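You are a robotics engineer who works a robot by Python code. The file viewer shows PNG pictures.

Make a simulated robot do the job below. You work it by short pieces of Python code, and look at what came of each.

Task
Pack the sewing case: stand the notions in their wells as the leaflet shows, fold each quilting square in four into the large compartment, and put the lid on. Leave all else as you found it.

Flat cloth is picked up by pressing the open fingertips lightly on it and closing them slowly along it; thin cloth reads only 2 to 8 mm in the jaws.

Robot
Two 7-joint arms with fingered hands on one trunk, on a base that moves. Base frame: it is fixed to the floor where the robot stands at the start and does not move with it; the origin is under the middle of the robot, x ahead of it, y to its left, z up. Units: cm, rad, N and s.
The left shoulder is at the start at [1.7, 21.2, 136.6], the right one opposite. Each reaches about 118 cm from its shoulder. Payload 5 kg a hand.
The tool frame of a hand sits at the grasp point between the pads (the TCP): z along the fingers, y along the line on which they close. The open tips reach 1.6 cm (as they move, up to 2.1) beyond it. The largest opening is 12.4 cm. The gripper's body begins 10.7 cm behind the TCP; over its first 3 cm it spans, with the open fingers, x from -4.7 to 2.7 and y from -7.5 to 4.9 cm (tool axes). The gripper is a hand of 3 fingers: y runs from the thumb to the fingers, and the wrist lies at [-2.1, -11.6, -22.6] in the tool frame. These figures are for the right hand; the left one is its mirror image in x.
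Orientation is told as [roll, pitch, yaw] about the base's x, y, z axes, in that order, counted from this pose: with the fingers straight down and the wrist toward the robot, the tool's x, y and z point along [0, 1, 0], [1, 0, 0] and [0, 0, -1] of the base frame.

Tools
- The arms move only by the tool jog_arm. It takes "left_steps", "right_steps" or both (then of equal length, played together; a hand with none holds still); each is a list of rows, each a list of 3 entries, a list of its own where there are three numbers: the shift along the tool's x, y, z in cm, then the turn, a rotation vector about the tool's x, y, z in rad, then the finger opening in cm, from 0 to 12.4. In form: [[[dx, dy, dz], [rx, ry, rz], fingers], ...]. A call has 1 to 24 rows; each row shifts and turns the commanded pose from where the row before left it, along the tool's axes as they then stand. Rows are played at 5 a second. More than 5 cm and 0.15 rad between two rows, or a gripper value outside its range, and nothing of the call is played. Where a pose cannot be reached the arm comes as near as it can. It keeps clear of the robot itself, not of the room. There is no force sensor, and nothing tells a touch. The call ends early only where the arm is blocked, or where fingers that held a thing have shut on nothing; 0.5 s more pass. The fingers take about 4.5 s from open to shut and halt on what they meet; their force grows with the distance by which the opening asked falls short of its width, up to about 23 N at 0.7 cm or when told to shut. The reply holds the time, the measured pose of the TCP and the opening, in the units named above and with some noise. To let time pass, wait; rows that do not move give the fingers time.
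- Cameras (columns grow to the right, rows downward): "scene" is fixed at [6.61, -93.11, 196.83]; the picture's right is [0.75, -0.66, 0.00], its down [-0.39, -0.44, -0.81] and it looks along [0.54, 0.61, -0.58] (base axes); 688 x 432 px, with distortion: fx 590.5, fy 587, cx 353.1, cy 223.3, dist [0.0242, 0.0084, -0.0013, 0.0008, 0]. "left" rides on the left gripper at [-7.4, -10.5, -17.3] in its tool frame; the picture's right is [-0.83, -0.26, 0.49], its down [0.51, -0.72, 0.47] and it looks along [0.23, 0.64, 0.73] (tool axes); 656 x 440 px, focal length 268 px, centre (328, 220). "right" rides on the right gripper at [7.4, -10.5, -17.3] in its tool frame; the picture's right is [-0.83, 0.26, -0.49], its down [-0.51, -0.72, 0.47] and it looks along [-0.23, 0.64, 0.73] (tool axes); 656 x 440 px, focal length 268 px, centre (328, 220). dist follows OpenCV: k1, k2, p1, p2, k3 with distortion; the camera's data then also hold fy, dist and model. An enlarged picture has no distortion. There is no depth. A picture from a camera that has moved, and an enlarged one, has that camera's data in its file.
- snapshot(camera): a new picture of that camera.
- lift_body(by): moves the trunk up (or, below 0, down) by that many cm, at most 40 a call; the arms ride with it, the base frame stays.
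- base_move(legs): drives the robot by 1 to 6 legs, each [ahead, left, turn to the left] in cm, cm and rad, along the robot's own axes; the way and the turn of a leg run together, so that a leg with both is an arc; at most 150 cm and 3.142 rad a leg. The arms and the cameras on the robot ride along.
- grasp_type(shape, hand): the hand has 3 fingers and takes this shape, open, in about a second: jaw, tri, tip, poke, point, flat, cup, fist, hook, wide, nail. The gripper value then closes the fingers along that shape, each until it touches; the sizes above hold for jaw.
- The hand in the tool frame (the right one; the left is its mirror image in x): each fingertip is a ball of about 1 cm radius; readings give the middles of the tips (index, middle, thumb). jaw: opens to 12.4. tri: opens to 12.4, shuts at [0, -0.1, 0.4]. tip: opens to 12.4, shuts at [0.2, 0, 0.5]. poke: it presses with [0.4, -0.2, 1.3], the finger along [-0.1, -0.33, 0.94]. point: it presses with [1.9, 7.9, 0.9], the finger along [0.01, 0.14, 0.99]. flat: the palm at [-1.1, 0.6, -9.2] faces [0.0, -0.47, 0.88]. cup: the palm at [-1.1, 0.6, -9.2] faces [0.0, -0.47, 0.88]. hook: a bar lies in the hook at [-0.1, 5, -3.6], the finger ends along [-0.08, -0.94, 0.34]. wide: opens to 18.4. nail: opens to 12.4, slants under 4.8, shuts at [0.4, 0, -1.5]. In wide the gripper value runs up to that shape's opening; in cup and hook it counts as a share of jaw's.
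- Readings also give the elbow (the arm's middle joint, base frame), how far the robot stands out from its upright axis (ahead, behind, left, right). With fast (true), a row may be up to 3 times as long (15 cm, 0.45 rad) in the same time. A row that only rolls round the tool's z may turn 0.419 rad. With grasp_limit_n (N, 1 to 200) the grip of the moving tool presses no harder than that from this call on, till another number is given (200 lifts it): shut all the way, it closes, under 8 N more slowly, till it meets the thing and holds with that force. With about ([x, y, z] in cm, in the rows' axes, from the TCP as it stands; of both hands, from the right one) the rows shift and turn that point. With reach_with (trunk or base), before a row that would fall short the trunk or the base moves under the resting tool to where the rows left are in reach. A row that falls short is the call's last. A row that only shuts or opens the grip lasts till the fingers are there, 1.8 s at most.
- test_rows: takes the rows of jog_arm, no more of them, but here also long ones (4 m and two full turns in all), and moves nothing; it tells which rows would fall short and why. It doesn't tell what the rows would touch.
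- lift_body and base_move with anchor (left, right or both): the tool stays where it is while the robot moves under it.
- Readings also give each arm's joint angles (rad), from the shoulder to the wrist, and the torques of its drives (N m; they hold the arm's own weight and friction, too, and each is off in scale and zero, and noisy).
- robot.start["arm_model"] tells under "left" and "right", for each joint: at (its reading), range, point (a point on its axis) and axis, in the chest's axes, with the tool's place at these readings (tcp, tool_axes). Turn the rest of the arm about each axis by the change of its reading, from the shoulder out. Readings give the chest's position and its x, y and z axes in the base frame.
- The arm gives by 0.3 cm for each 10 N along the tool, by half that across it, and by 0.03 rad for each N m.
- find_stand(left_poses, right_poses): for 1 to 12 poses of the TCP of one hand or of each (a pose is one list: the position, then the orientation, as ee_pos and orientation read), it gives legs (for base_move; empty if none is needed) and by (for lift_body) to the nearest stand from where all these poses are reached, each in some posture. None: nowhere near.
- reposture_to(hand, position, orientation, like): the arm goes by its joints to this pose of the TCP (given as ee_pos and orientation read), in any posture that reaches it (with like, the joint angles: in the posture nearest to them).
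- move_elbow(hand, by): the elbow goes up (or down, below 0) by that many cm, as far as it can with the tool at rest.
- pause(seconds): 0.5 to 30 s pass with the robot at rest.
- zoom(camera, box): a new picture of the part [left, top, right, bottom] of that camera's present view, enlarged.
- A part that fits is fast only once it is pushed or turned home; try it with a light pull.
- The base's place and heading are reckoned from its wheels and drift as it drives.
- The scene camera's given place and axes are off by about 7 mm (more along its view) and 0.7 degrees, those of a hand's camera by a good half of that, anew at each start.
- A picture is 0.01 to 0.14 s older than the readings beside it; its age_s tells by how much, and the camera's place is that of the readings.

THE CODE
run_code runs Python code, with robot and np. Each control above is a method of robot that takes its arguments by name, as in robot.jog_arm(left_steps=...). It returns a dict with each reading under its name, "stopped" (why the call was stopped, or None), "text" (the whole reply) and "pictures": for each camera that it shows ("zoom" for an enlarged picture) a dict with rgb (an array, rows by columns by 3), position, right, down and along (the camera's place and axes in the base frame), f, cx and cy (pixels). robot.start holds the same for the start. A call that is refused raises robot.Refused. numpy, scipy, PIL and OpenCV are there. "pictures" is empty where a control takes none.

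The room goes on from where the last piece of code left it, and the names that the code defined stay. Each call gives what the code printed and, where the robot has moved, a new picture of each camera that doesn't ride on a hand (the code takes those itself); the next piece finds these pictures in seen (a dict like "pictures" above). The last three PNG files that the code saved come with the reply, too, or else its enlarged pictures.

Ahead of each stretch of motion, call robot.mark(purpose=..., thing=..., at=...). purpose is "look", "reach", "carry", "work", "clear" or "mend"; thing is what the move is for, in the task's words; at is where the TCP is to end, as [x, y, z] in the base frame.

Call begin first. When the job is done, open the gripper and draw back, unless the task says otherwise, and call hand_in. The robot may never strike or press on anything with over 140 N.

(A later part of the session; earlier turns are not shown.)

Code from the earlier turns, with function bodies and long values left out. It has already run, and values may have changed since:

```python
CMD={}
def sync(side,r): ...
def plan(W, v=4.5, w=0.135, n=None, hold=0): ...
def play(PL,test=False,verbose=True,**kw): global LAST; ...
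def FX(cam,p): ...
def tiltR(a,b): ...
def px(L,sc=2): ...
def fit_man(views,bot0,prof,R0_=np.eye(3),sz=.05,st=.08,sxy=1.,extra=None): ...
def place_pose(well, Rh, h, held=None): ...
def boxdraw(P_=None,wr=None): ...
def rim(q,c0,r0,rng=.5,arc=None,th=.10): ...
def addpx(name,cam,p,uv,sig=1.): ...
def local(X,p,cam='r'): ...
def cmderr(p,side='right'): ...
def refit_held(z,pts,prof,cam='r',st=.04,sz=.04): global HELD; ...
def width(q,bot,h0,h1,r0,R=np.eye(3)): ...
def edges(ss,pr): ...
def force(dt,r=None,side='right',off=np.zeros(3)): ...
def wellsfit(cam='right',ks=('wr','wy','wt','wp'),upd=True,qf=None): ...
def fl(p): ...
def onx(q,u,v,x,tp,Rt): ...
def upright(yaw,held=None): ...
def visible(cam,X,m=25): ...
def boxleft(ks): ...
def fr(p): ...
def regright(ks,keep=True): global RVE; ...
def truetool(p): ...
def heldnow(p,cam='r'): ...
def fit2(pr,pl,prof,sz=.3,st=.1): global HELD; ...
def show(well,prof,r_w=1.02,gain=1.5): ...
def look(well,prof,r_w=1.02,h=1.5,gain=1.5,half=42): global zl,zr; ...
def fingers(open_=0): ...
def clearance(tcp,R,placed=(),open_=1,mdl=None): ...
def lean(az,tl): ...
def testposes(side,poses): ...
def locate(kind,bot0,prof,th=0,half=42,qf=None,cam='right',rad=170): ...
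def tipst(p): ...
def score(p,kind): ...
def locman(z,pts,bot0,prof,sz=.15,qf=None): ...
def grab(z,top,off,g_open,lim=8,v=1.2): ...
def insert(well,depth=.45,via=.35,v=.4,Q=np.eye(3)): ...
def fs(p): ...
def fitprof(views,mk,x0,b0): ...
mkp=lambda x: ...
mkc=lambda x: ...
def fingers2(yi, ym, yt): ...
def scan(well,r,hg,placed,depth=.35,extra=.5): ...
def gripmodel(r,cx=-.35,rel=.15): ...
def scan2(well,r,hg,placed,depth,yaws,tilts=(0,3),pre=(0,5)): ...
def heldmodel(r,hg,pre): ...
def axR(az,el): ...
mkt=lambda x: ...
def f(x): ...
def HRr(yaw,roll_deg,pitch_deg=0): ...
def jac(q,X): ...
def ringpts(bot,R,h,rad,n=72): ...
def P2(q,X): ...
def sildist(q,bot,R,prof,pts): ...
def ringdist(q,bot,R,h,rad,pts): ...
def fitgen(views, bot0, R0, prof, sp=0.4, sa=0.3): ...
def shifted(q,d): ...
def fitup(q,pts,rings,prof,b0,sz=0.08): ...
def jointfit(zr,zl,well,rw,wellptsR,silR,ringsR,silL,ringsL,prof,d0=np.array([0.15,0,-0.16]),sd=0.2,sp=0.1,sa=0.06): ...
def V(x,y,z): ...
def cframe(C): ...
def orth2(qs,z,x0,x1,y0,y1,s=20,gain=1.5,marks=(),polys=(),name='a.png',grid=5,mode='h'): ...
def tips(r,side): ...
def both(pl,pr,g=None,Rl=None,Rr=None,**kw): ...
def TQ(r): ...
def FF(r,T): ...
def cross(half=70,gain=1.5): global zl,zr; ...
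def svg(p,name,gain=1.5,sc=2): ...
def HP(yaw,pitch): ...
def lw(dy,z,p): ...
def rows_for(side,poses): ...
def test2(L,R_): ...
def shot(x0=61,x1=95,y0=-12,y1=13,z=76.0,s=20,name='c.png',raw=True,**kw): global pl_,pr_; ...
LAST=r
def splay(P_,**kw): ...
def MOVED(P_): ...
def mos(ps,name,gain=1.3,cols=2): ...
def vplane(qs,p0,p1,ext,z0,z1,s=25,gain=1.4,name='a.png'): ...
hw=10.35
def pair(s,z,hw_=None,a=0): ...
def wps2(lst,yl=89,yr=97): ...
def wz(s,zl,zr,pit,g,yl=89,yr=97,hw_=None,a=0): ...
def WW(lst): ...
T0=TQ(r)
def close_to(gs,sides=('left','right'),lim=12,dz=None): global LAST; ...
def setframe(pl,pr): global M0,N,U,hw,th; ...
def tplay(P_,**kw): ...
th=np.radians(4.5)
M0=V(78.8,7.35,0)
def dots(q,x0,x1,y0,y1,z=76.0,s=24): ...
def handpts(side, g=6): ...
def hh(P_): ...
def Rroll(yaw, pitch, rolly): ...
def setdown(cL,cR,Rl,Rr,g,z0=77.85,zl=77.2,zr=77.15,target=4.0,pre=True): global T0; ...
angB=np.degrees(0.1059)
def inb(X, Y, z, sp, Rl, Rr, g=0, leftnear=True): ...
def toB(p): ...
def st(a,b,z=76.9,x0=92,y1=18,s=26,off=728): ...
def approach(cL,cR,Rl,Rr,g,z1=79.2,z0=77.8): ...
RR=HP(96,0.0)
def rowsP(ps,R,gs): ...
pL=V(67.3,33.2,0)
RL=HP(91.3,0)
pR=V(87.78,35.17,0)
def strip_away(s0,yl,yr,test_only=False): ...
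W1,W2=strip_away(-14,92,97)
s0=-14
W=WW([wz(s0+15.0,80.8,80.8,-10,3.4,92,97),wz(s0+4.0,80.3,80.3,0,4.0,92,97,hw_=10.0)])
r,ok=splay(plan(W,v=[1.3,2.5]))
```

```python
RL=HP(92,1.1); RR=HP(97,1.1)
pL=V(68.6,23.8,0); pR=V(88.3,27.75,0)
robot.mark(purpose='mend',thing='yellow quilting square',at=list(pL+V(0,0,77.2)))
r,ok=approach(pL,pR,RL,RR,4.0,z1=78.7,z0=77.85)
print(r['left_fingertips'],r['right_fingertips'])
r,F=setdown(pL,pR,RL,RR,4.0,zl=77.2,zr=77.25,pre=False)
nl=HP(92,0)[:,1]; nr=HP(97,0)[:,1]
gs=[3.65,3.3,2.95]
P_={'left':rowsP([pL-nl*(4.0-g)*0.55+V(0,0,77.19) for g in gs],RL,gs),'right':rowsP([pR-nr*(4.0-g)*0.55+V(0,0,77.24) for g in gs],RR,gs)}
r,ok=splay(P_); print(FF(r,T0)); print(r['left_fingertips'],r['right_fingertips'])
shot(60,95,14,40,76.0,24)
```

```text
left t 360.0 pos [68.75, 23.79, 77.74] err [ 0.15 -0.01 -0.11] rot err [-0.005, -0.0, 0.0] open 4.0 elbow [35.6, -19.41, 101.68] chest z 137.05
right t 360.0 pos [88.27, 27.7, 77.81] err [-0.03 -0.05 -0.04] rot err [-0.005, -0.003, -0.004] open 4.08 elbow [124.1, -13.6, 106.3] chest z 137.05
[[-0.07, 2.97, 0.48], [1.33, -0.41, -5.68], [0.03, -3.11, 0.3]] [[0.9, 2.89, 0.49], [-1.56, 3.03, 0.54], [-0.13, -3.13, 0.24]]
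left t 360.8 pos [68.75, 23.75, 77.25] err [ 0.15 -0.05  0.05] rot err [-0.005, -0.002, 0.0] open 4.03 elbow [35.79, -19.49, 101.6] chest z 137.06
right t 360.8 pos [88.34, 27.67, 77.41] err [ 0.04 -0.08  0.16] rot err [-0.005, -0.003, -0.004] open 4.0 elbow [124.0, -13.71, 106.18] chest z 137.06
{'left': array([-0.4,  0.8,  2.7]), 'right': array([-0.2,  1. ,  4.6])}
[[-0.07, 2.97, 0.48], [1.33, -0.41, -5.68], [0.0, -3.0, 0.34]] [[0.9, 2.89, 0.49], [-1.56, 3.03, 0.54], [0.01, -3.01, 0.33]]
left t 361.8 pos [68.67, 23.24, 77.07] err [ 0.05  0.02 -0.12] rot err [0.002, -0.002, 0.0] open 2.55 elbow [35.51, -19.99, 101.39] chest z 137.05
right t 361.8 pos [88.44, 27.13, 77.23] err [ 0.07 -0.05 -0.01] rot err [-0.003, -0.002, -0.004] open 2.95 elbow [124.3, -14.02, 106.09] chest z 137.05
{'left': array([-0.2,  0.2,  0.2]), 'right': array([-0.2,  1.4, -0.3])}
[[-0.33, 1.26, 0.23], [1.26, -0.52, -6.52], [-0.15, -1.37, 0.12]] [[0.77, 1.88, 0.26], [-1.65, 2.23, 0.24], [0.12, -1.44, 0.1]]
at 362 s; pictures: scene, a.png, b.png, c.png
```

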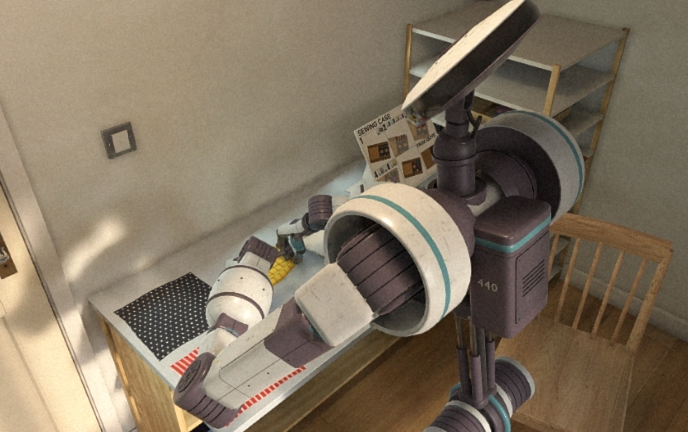

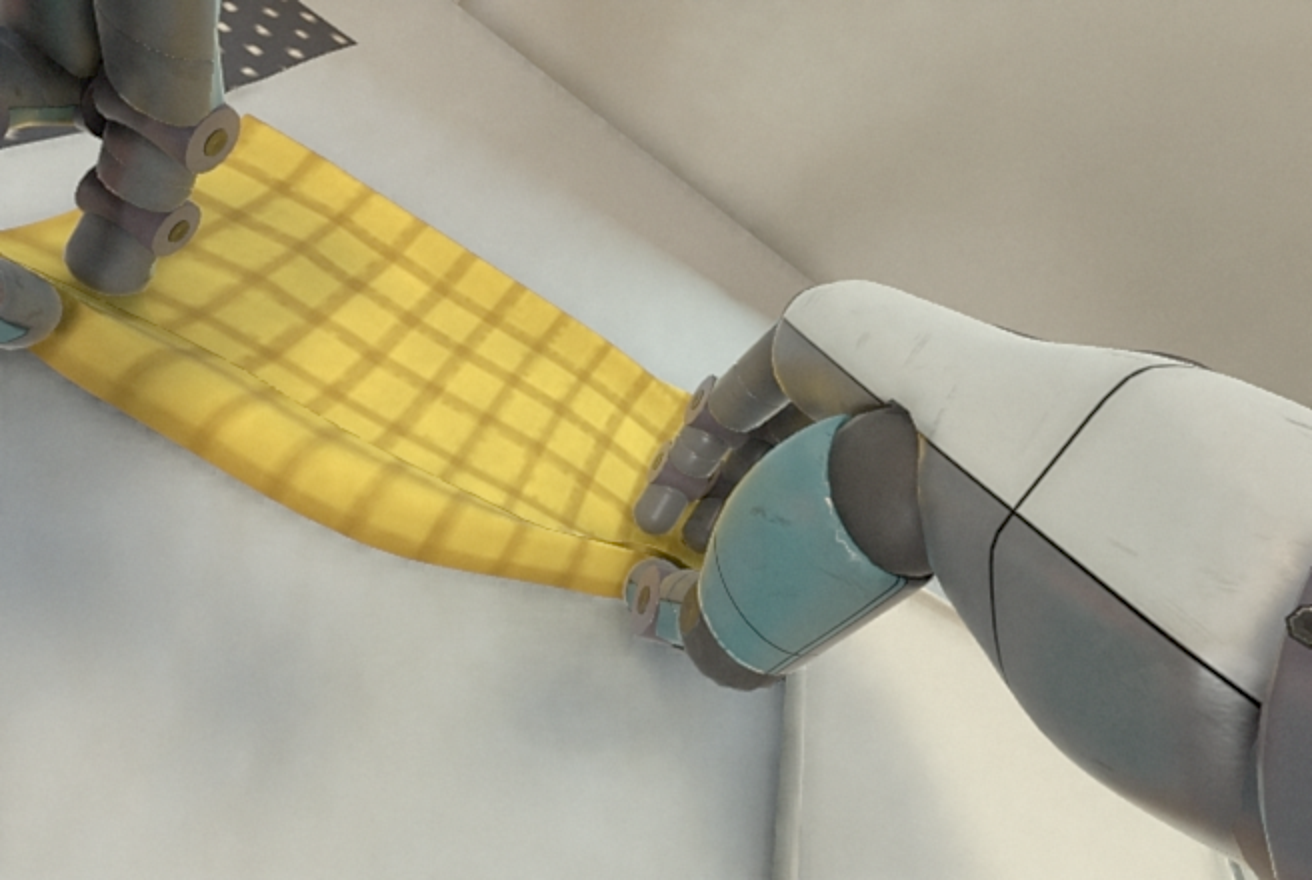

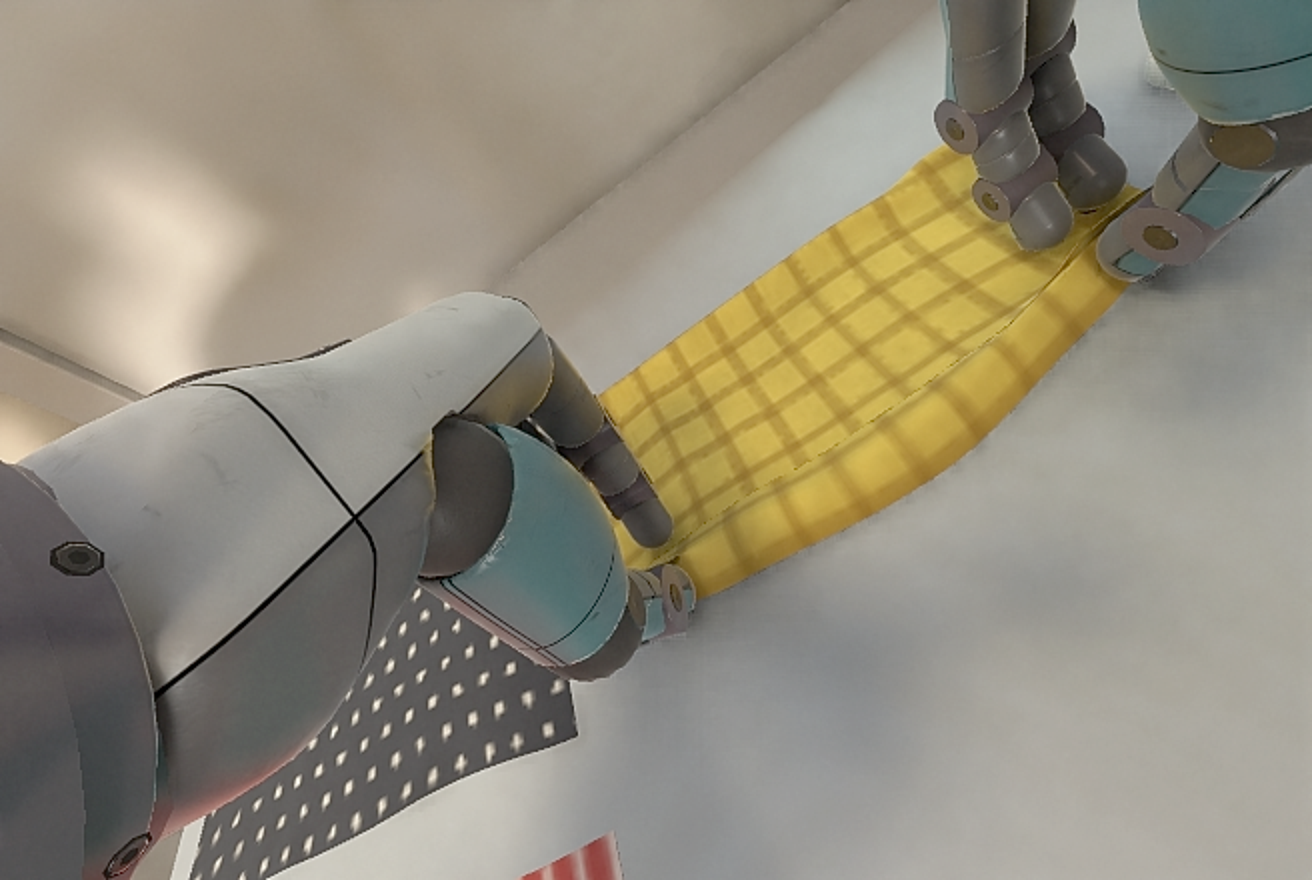

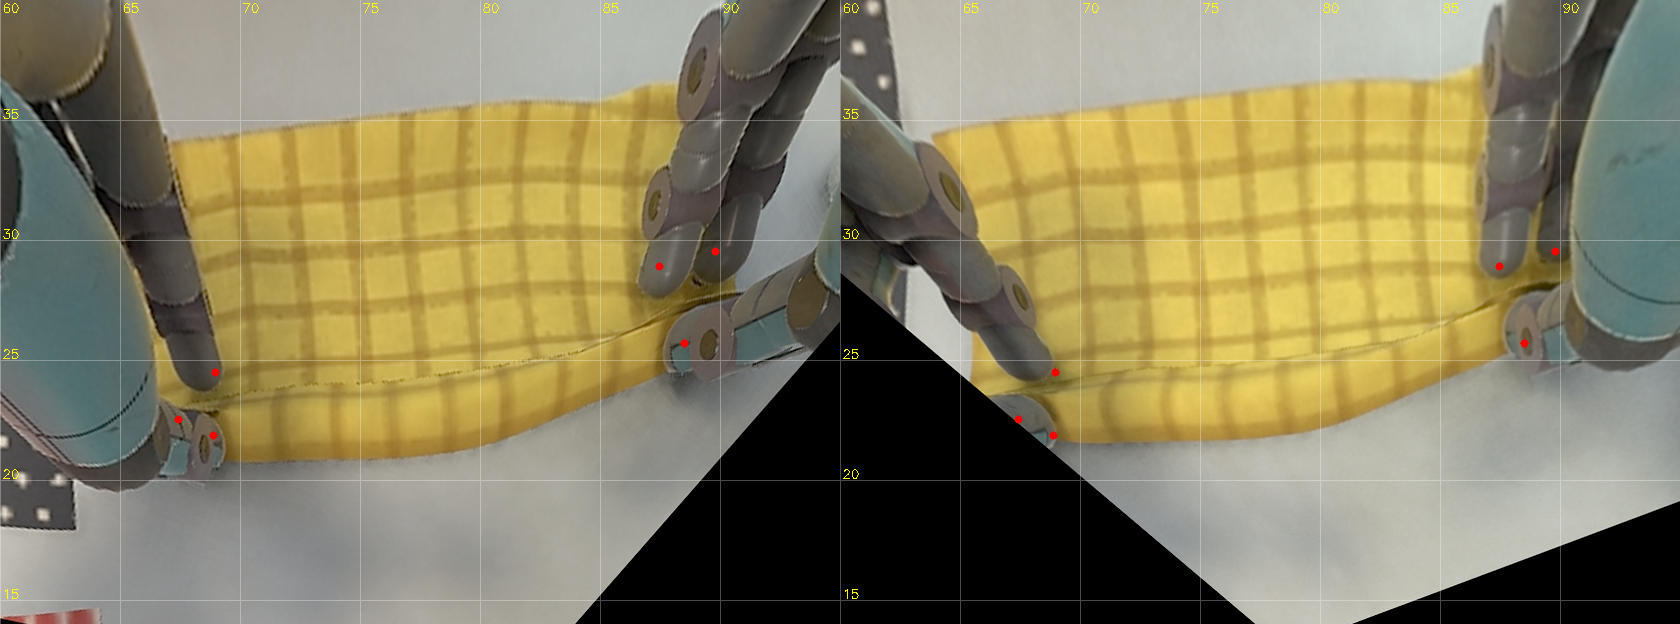

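```python
ya=6.0
RL2=Rroll(ya,0,-8); RR2=Rroll(ya+180,0,0)
cL=V(77.2,34.0,0); cR=V(78.1,26.6,0)
l0,r0=CMD['left'][0],CMD['right'][0]
W={'left':[(l0+V(0,0,3.5),HP(90,0),3.2),(V(68.5,29,83),HP(55,0),6),(V(72,34.5,83),Rroll(20,0,-6),6),(cL+V(0,0,81),RL2,6)],
   'right':[(r0+V(0,0,3.5),HP(99,0),3.2),(V(88.5,26.5,83),HP(134,0),6),(V(84,25.5,83),HP(170,0),6),(cR+V(0,0,81),RR2,6)]}
P_=plan(W,v=[1.3,2.5,2.5,2.5]); print(len(P_['left'][0]),hh(P_)); play(P_,test=True)
```

```text
16 [0.7, 1.0, 1.2, 3.1, 6.1, 9.3, 9.2, 8.0, 6.3, 5.0, 4.0, 4.2, 4.8, 3.2, 2.0, 1.7]
every row is in reach
left fingertips at the last pose, as now bent (base frame): [[79.0, 33.9, 80.5], [76.6, 36.1, 87.4], [75.6, 33.7, 80.7]]
right fingertips at the last pose, as now bent (base frame): [[76.3, 25.6, 80.5], [75.8, 27.9, 80.5], [79.7, 26.6, 80.7]]
at 362 s; pictures: scene
```

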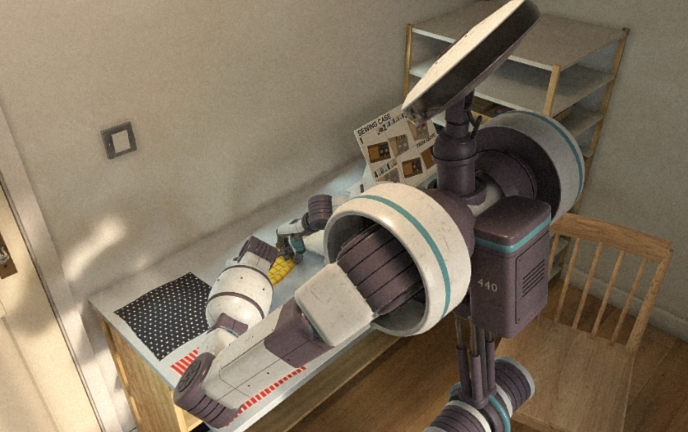

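```python
RL3=Rroll(angB,0,-8); RR3=Rroll(angB+180,0,0); sp=7.5
seq=[inb(0,9.0,95.8,sp,RL3,RR3,leftnear=False),inb(10,9.0,95,sp,RL3,RR3,leftnear=False),inb(17,9.0,89,sp,RL3,RR3,leftnear=False),inb(4.8,9.0,81.6,sp,RL3,RR3,leftnear=False)]
try:
    test2([(cL+V(0,0,81),RL2),(cL+V(0,0,77.2),RL2),(cL+V(0,0,95),RL2)]+[s[0][:2] for s in seq],[(cR+V(0,0,81),RR2),(cR+V(0,0,77.2),RR2),(cR+V(0,0,95),RR2)]+[s[1][:2] for s in seq])
except Exception as e: print('ERR',e)
```

```text
ERR not enough values to unpack (expected 3, got 2)
at 362 s; pictures: none, as the robot has not moved
```

```python
test2([(cL+V(0,0,81),RL2,6),(cL+V(0,0,77.2),RL2,6),(cL+V(0,0,95),RL2,0)]+[s[0] for s in seq],[(cR+V(0,0,81),RR2,6),(cR+V(0,0,77.2),RR2,6),(cR+V(0,0,95),RR2,0)]+[s[1] for s in seq])
```

```text
every row is in reach
at 362 s; pictures: scene
```

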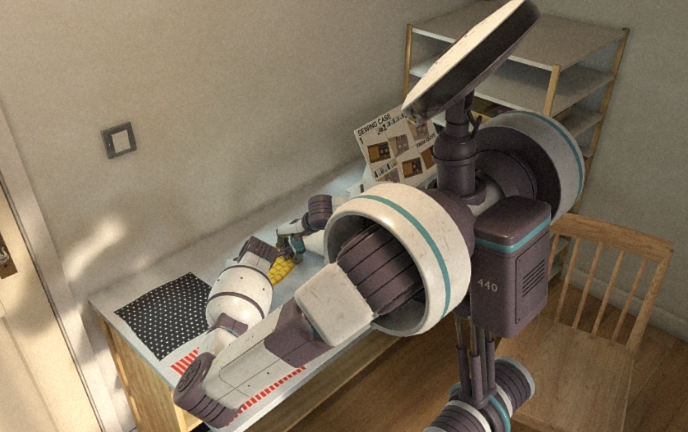

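```python
robot.mark(purpose='reach',thing='yellow quilting square',at=list(cL+V(0,0,81)))
r,ok=splay(plan({'left':[(l0+V(0,0,0.8),CMD['left'][1],2.95),(V(68.6,24,82),HP(86,0),4.2)],'right':[(r0+V(0,0,0.8),CMD['right'][1],2.95),(V(88.5,27,82),HP(103,0),4.2)]},v=[0.8,1.6]))
shot(60,95,14,40,76.0,24)
```

```text
left t 363.7 pos [68.66, 24.03, 81.91] err [ 0.06  0.03 -0.09] rot err [0.005, -0.0, 0.003] open 3.98 elbow [33.8, -18.19, 103.79] chest z 137.04
right t 363.7 pos [88.47, 26.89, 81.89] err [-0.03 -0.11 -0.11] rot err [0.002, 0.002, -0.004] open 4.08 elbow [126.31, -13.1, 108.7] chest z 137.04
at 364 s; pictures: scene, a.png, b.png, c.png
```

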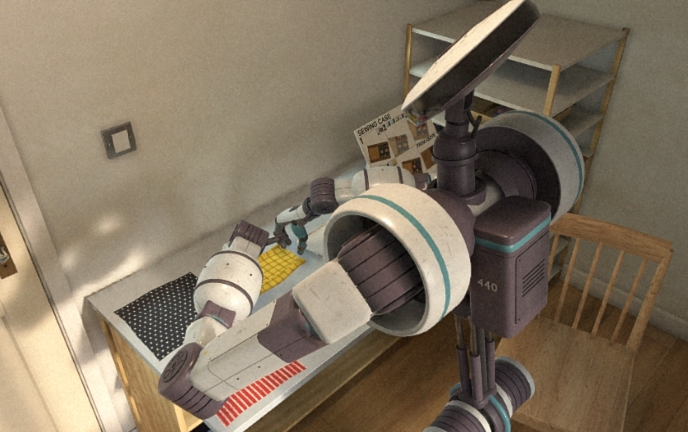

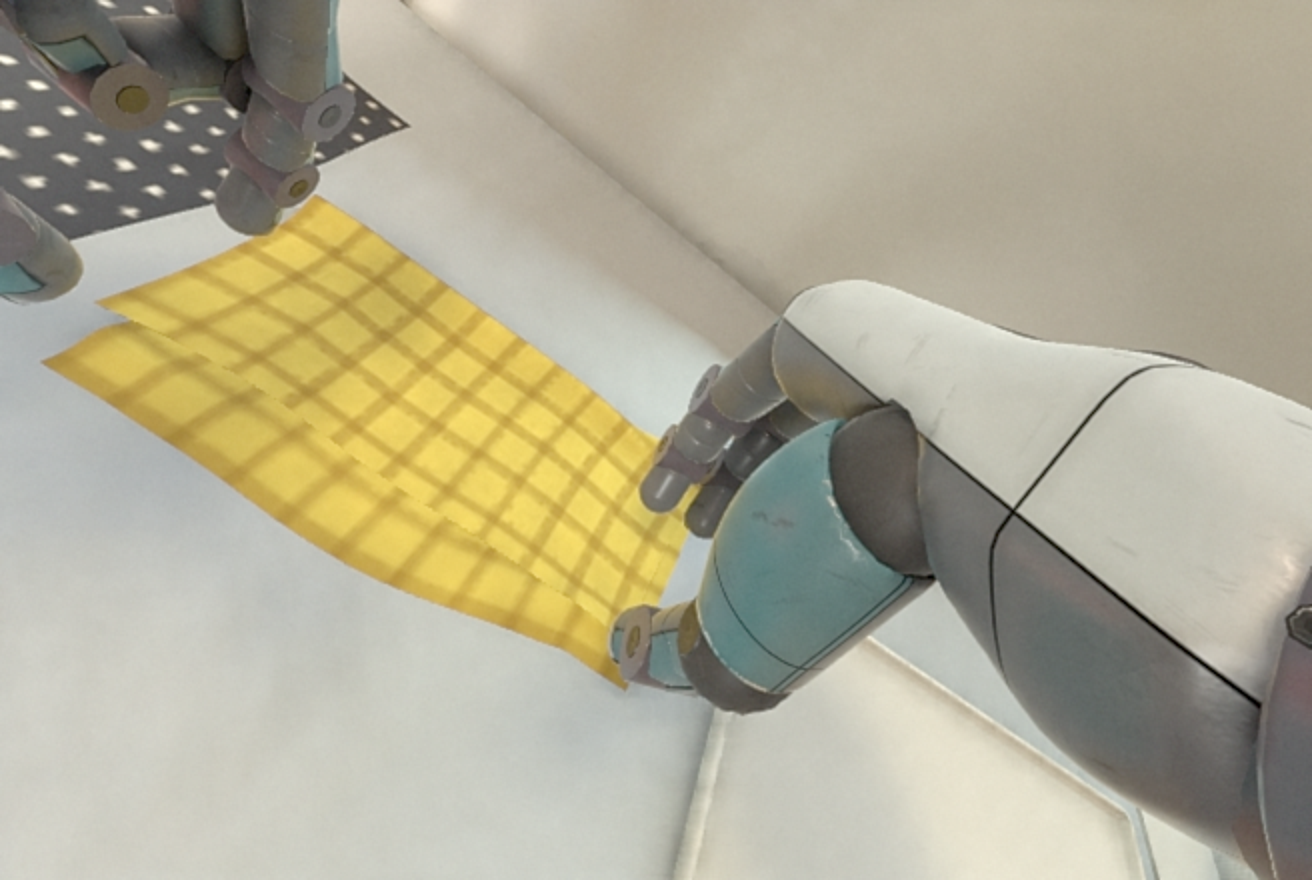

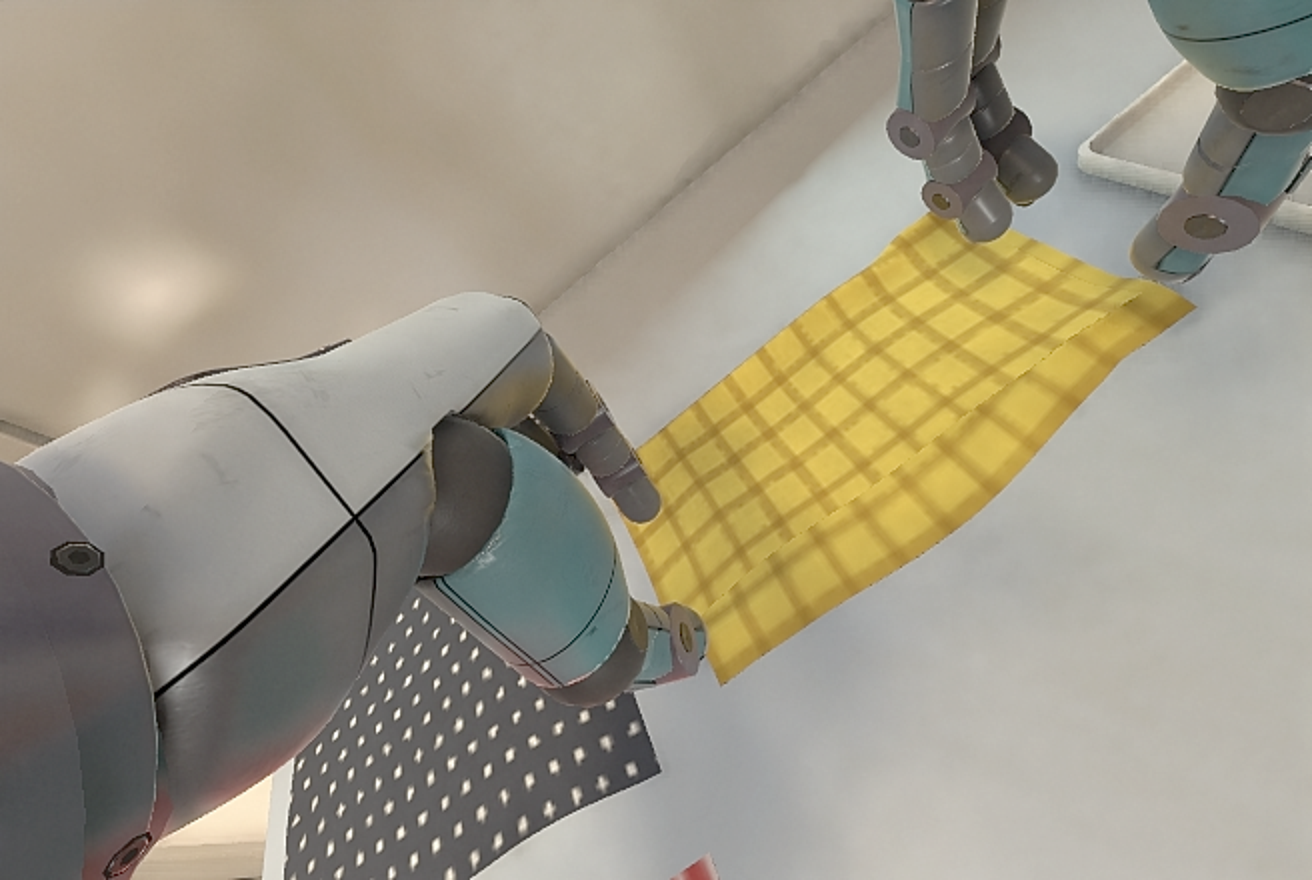

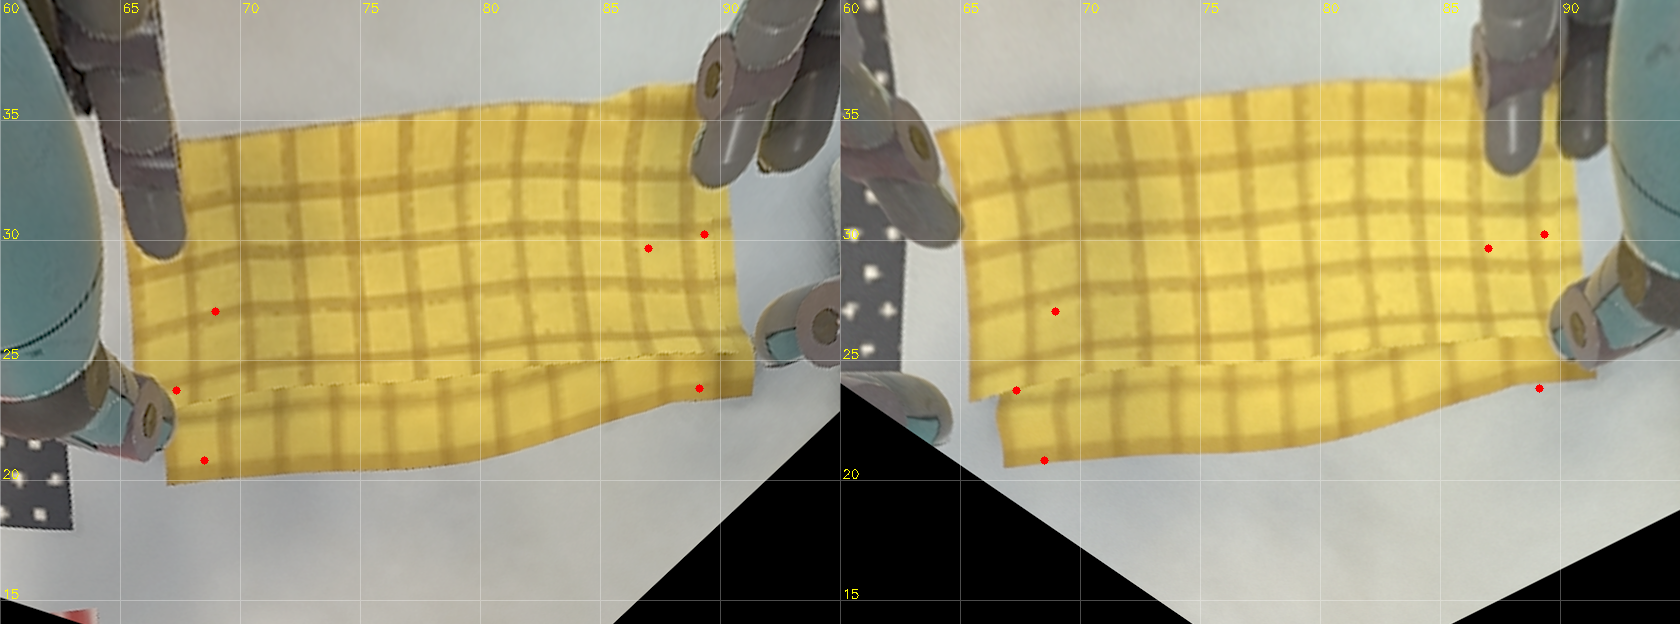

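```python
RL2=Rroll(ya,-0.3,-13); RR2=Rroll(ya+180,-0.3,0)
cL=V(77.35,33.6,0); cR=V(78.2,27.0,0)
W={'left':[(V(68.5,29,83),HP(55,0),6),(V(72,34.3,83),Rroll(20,0,-10),6),(cL+V(0,0,80.5),RL2,6)],
   'right':[(V(88.5,26.5,83),HP(134,0),6),(V(84,25.8,83),HP(170,0),6),(cR+V(0,0,80.5),RR2,6)]}
P_=plan(W,v=[2.5,2.5,2.2]); print(len(P_['left'][0]),hh(P_))
if min(hh(P_))>0.9:
    robot.mark(purpose='reach',thing='yellow quilting square',at=list(cL+V(0,0,77.3)))
    r,ok=tplay(P_)
    shot(60,95,14,40,76.1,24)
```

```text
13 [4.2, 7.3, 9.9, 8.7, 7.3, 5.8, 4.4, 3.8, 4.3, 4.1, 3.1, 2.1, 1.9]
left t 367.1 pos [77.49, 33.48, 80.35] err [ 0.14 -0.12 -0.15] rot err [-0.002, -0.003, 0.001] open 5.85 elbow [55.29, -1.69, 115.19] chest z 137.03
right t 367.1 pos [78.22, 26.89, 80.36] err [ 0.02 -0.11 -0.14] rot err [-0.003, -0.0, -0.0] open 5.83 elbow [116.6, -3.39, 112.5] chest z 137.03
at 367 s; pictures: scene, a.png, b.png, c.png
```

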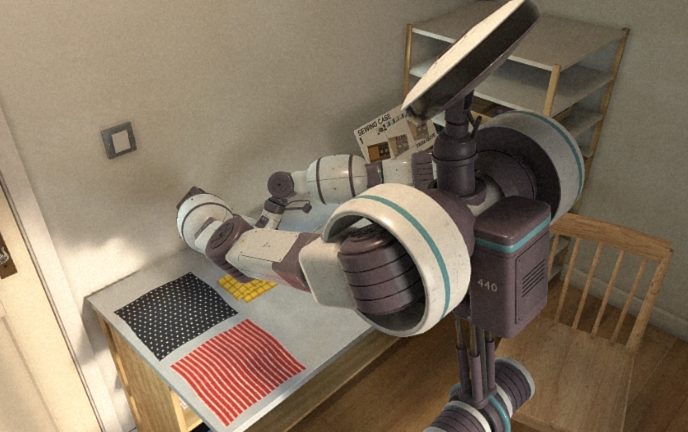

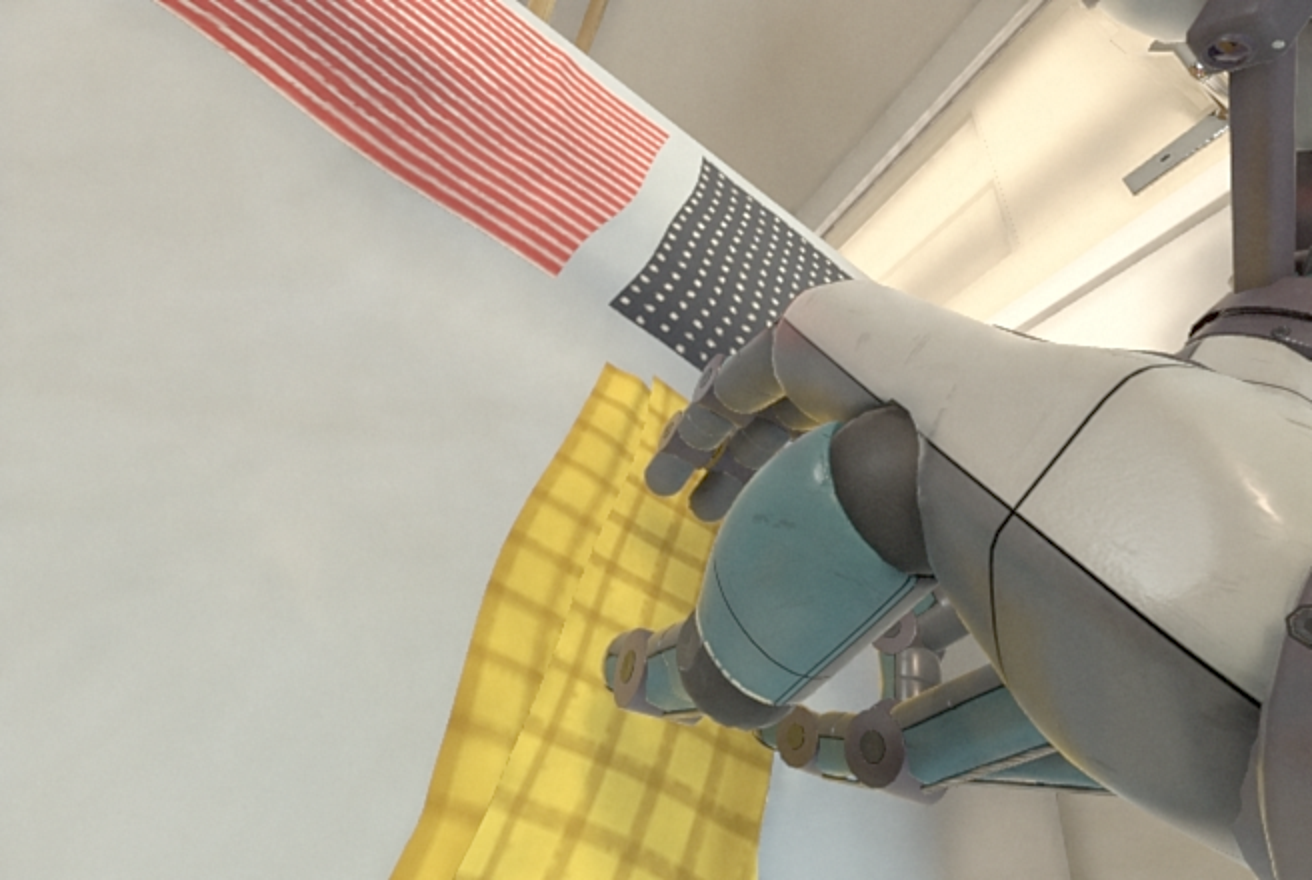

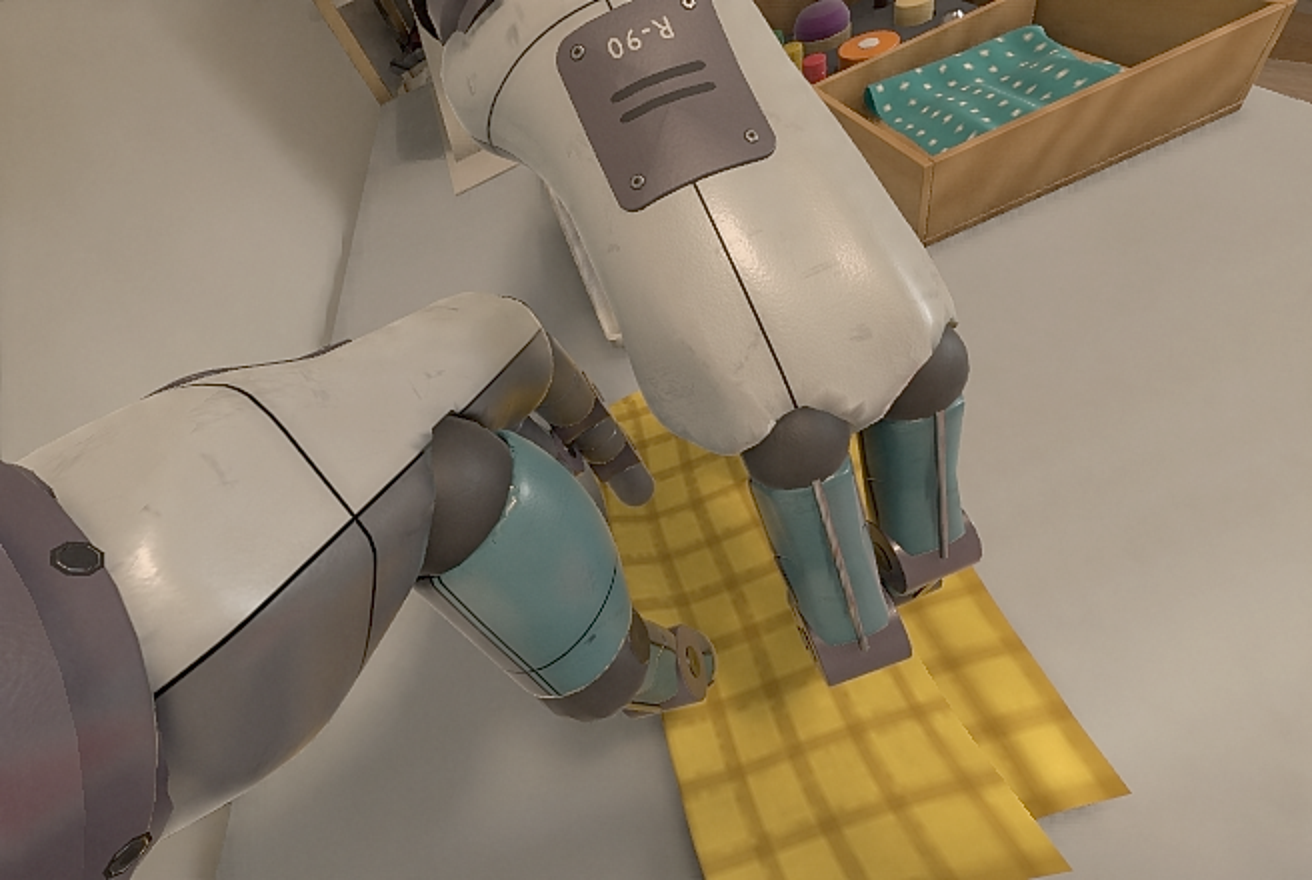

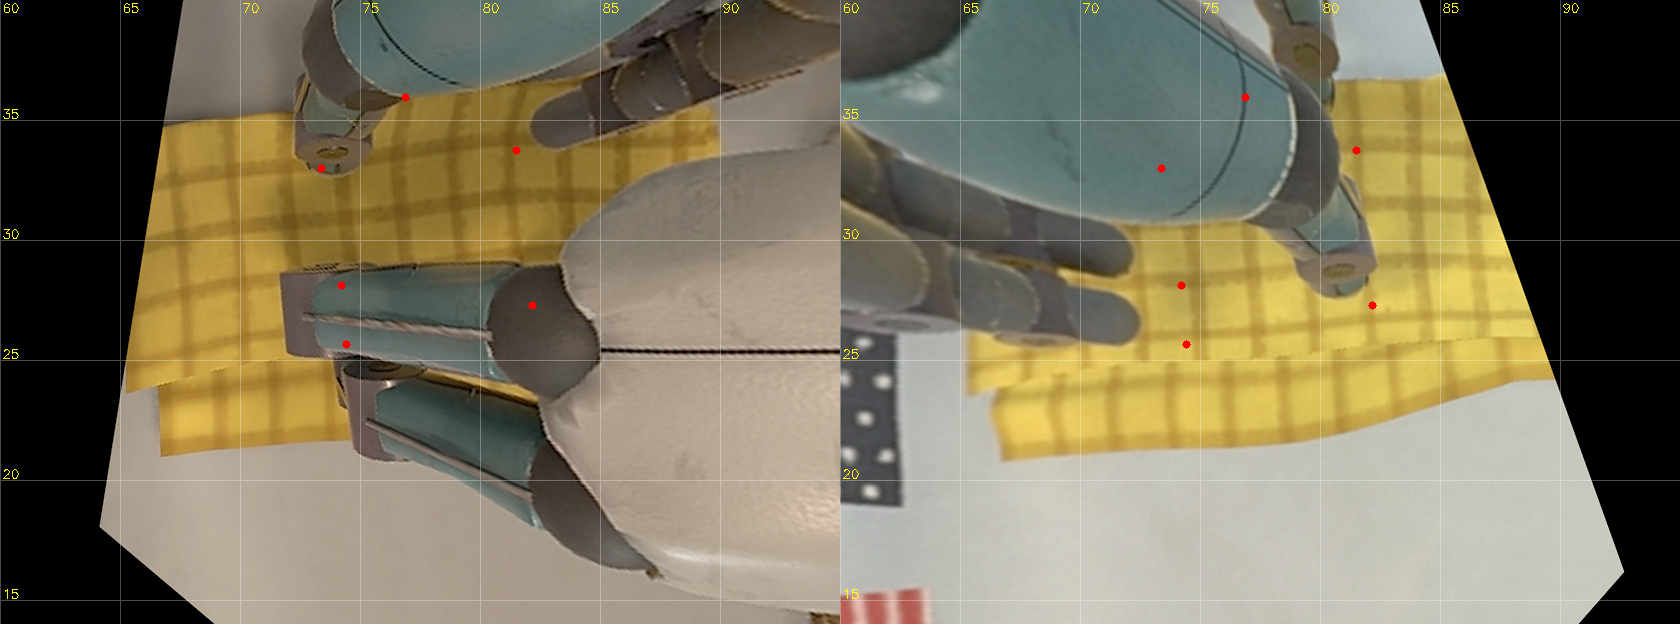

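```python
cL=V(77.25,34.3,0); cR=V(78.15,27.5,0)
robot.mark(purpose='reach',thing='yellow quilting square',at=list(cL+V(0,0,77.3)))
r,F=setdown(cL,cR,RL2,RR2,6,z0=77.95,zl=77.25,zr=77.3)
shot(60,95,14,40,76.1,24,raw=False)
```

```text
left t 368.0 pos [77.4, 34.07, 79.14] err [ 0.15 -0.23  1.19] rot err [0.0, -0.005, 0.003] open 5.85 elbow [59.59, -0.89, 117.1] chest z 137.04
right t 368.0 pos [78.25, 27.41, 78.62] err [ 0.1  -0.09  0.67] rot err [-0.003, 0.002, -0.002] open 5.83 elbow [115.61, -3.4, 111.8] chest z 137.04
STOP: None {'left': ([77.32, 33.97, 78.76], 5.85), 'right': ([78.16, 27.41, 77.96], 5.83)}
{'left': array([0.1, 0.4, 0.7]), 'right': array([-0.6,  0.4,  0.4])}
[[-0.03, 4.01, 0.51], [1.29, -0.39, -5.67], [0.03, -4.14, 0.39]] [[0.81, 3.91, 0.51], [-1.64, 3.87, 0.5], [0.0, -3.98, 0.37]]
at 369 s; pictures: scene, c.png
```

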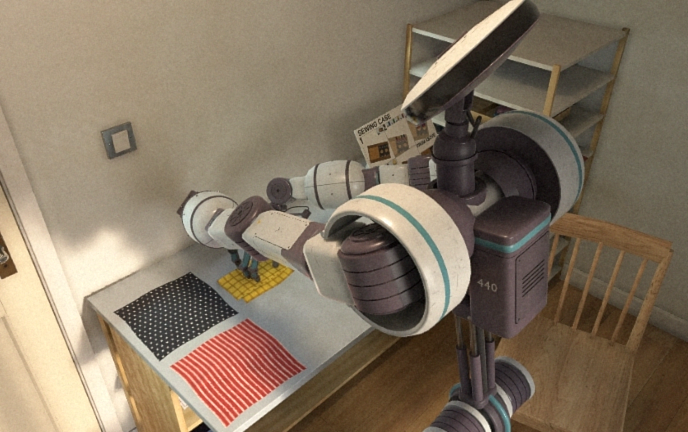

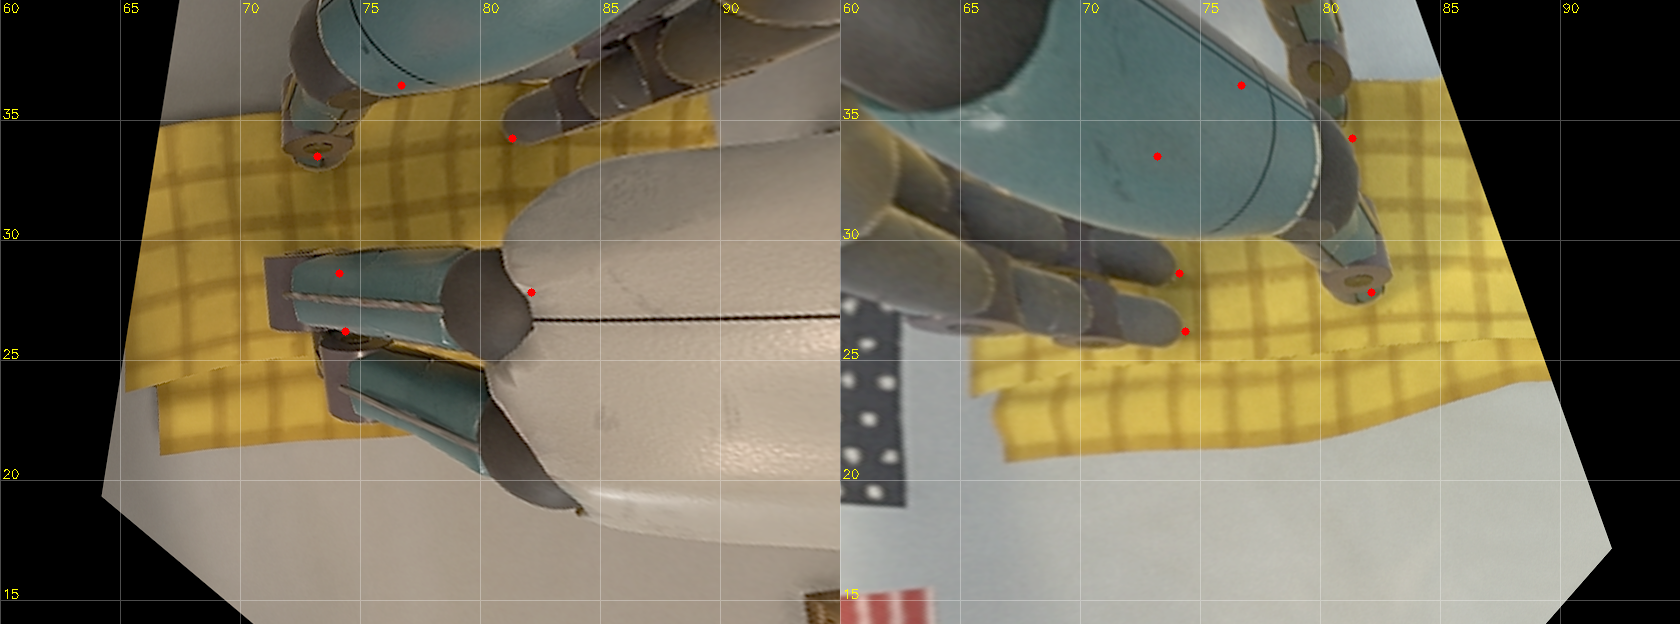

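```python
print(LAST['text']); print(CMD['left'][0],CMD['right'][0])
am=robot.start['arm_model']['left']; print(am if not isinstance(am,dict) else {k:v for k,v in am.items()})
```

```text
t: 368.9
left_ee_pos: [77.32, 33.97, 78.76]
left_orientation: [-0.225, 0.003, 0.106]
left_opening: 5.85
left_shape: tip
left_fingertips: [[-0.03, 4.01, 0.51], [1.29, -0.39, -5.67], [0.03, -4.14, 0.39]]
left_joint angles: [1.302, -0.105, -1.096, 0.155, 1.696, -1.297, -1.445]
left_joint torques: [36.82, -3.92, 5.41, 6.72, 1.4, -0.41, -0.04]
left_elbow: [61.1, -0.7, 117.79]
left hand out of reach, approached as far as the arm can: row 2 (row 2: the arm is stretched; short by 0.4 cm and 0.0 rad)
right_ee_pos: [78.16, 27.41, 77.96]
right_orientation: [0.002, 0.005, -3.037]
right_opening: 5.83
right_shape: jaw
right_fingertips: [[0.81, 3.91, 0.51], [-1.64, 3.87, 0.5], [0.0, -3.98, 0.37]]
right_joint angles: [1.11, 0.49, -1.237, 1.166, 1.656, -1.042, -1.178]
right_joint torques: [36.78, 4.88, 19.32, 8.57, 1.51, 0.19, 0.48]
right_elbow: [115.28, -3.4, 111.49]
left joints allow a turn about the tool's z of: [0.0, 0.0]
right joints allow a turn about the tool's z of: [2.443, -1.396]
trunk travel left (down, up): [-54.9, 1.4]
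robot x, y, heading: [77.89, -44.78, 1.665]
stands out: [90.0, 26.0, 28.0, 50.0]
chest position: [77.95, -44.67, 137.04]
chest axes: [[-0.0859, 0.9805, -0.1767], [-0.9962, -0.0873, 0.0], [-0.0154, 0.1761, 0.9843]]
[77.25 34.3  77.25] [78.15 27.5  77.3 ]
{'at': [0.22934, 0.24784, 0.53041, 2.06961, 0.48695, -1.61775, -0.31905], 'range': [[-1.15192, 2.96706], [-0.40143, 2.56563], [-2.56563, 2.56563], [0.03491, 2.51327], [-2.86234, 2.86234], [-2.00713, 2.00713], [-3.00197, 3.00197]], 'point': [[2.0, 12.79, 0.0], [2.0, 21.17, 0.0], [5.16, 24.69, -13.55], [15.46, 34.67, -44.03], [26.13, 40.72, -36.14], [44.37, 50.12, -14.23], [48.43, 50.08, -17.94]], 'axis': [[0.0, -1.0, 0.0], [0.9738, 0.0, 0.2273], [-0.2203, -0.2454, 0.9441], [0.5407, -0.8362, -0.0912], [-0.6075, -0.3133, -0.7299], [0.2056, -0.9496, 0.2365], [-0.7378, 0.0083, 0.6749]], 'slides': [False, False, False, False, False, False, False], 'tcp': [59.87, 47.78, -34.26], 'tool_axes': [[0.0065, 1.0, -0.0053], [0.9831, -0.0054, 0.1831], [0.1831, -0.0064, -0.9831]]}
at 369 s; pictures: none, as the robot has not moved
```

```python
for s_ in ('left','right'): sync(s_,LAST); CMD[s_][2]=6
RL2=Rroll(ya,-0.3,-8); cL=V(77.25,34.2,0); cR=V(78.15,27.4,0)
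P_=plan({'left':[(cL+V(0,0,78.8),RL2,6),(cL+V(0,0,77.0),RL2,6)],'right':[(cR+V(0,0,78.0),RR2,6),(cR+V(0,0,77.2),RR2,6)]},v=0.6)
print(hh(P_)); play(P_,test=True)
```

```text
[1.3, 1.1, 1.1, 1.1, 1.1]
every row is in reach
left fingertips at the last pose, as now bent (base frame): [[81.3, 34.6, 76.5], [76.7, 36.2, 82.4], [73.2, 33.7, 76.6]]
right fingertips at the last pose, as now bent (base frame): [[74.4, 26.1, 76.7], [74.1, 28.6, 76.7], [82.2, 27.9, 77.0]]
at 369 s; pictures: scene
```

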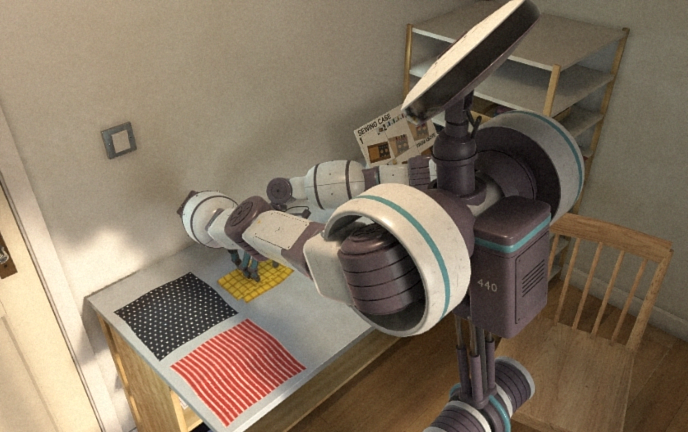

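```python
robot.mark(purpose='reach',thing='yellow quilting square',at=list(cL+V(0,0,77.3)))
r,ok=splay(plan({'left':[(cL+V(0,0,78.8),RL2,6),(cL+V(0,0,77.95),RL2,6)],'right':[(cR+V(0,0,77.97),RR2,6),(cR+V(0,0,77.95),RR2,6)]},v=0.6))
r,F=setdown(cL,cR,RL2,RR2,6,zl=77.2,zr=77.25,pre=False)
print(r['left_joint angles'])
shot(60,95,14,40,76.1,24,raw=False)
```

```text
left t 370.3 pos [77.25, 34.2, 77.94] err [ 0.    0.   -0.01] rot err [0.002, -0.001, 0.002] open 5.85 elbow [54.22, -2.39, 113.81] chest z 137.01
right t 370.3 pos [78.14, 27.42, 77.99] err [-0.01  0.02  0.04] rot err [-0.002, 0.0, -0.0] open 5.83 elbow [115.28, -3.4, 111.49] chest z 137.01
left t 371.4 pos [77.34, 34.17, 77.38] err [ 0.09 -0.03  0.18] rot err [0.004, -0.005, 0.003] open 5.8 elbow [54.91, -2.39, 113.82] chest z 137.01
right t 371.4 pos [78.1, 27.4, 77.46] err [-0.05  0.    0.21] rot err [-0.001, 0.003, -0.002] open 5.83 elbow [115.0, -3.48, 111.19] chest z 137.01
{'left': array([-0.1,  0.8,  3.9]), 'right': array([-0. ,  0.9,  3.3])}
[[0.02, 3.83, 0.54], [1.29, -0.39, -5.67], [0.03, -4.14, 0.39]] [[0.81, 3.91, 0.51], [-1.64, 3.87, 0.5], [0.0, -3.98, 0.37]]
[1.218, 0.028, -1.108, 0.471, 1.639, -1.196, -1.33]
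at 371 s; pictures: scene, c.png
```

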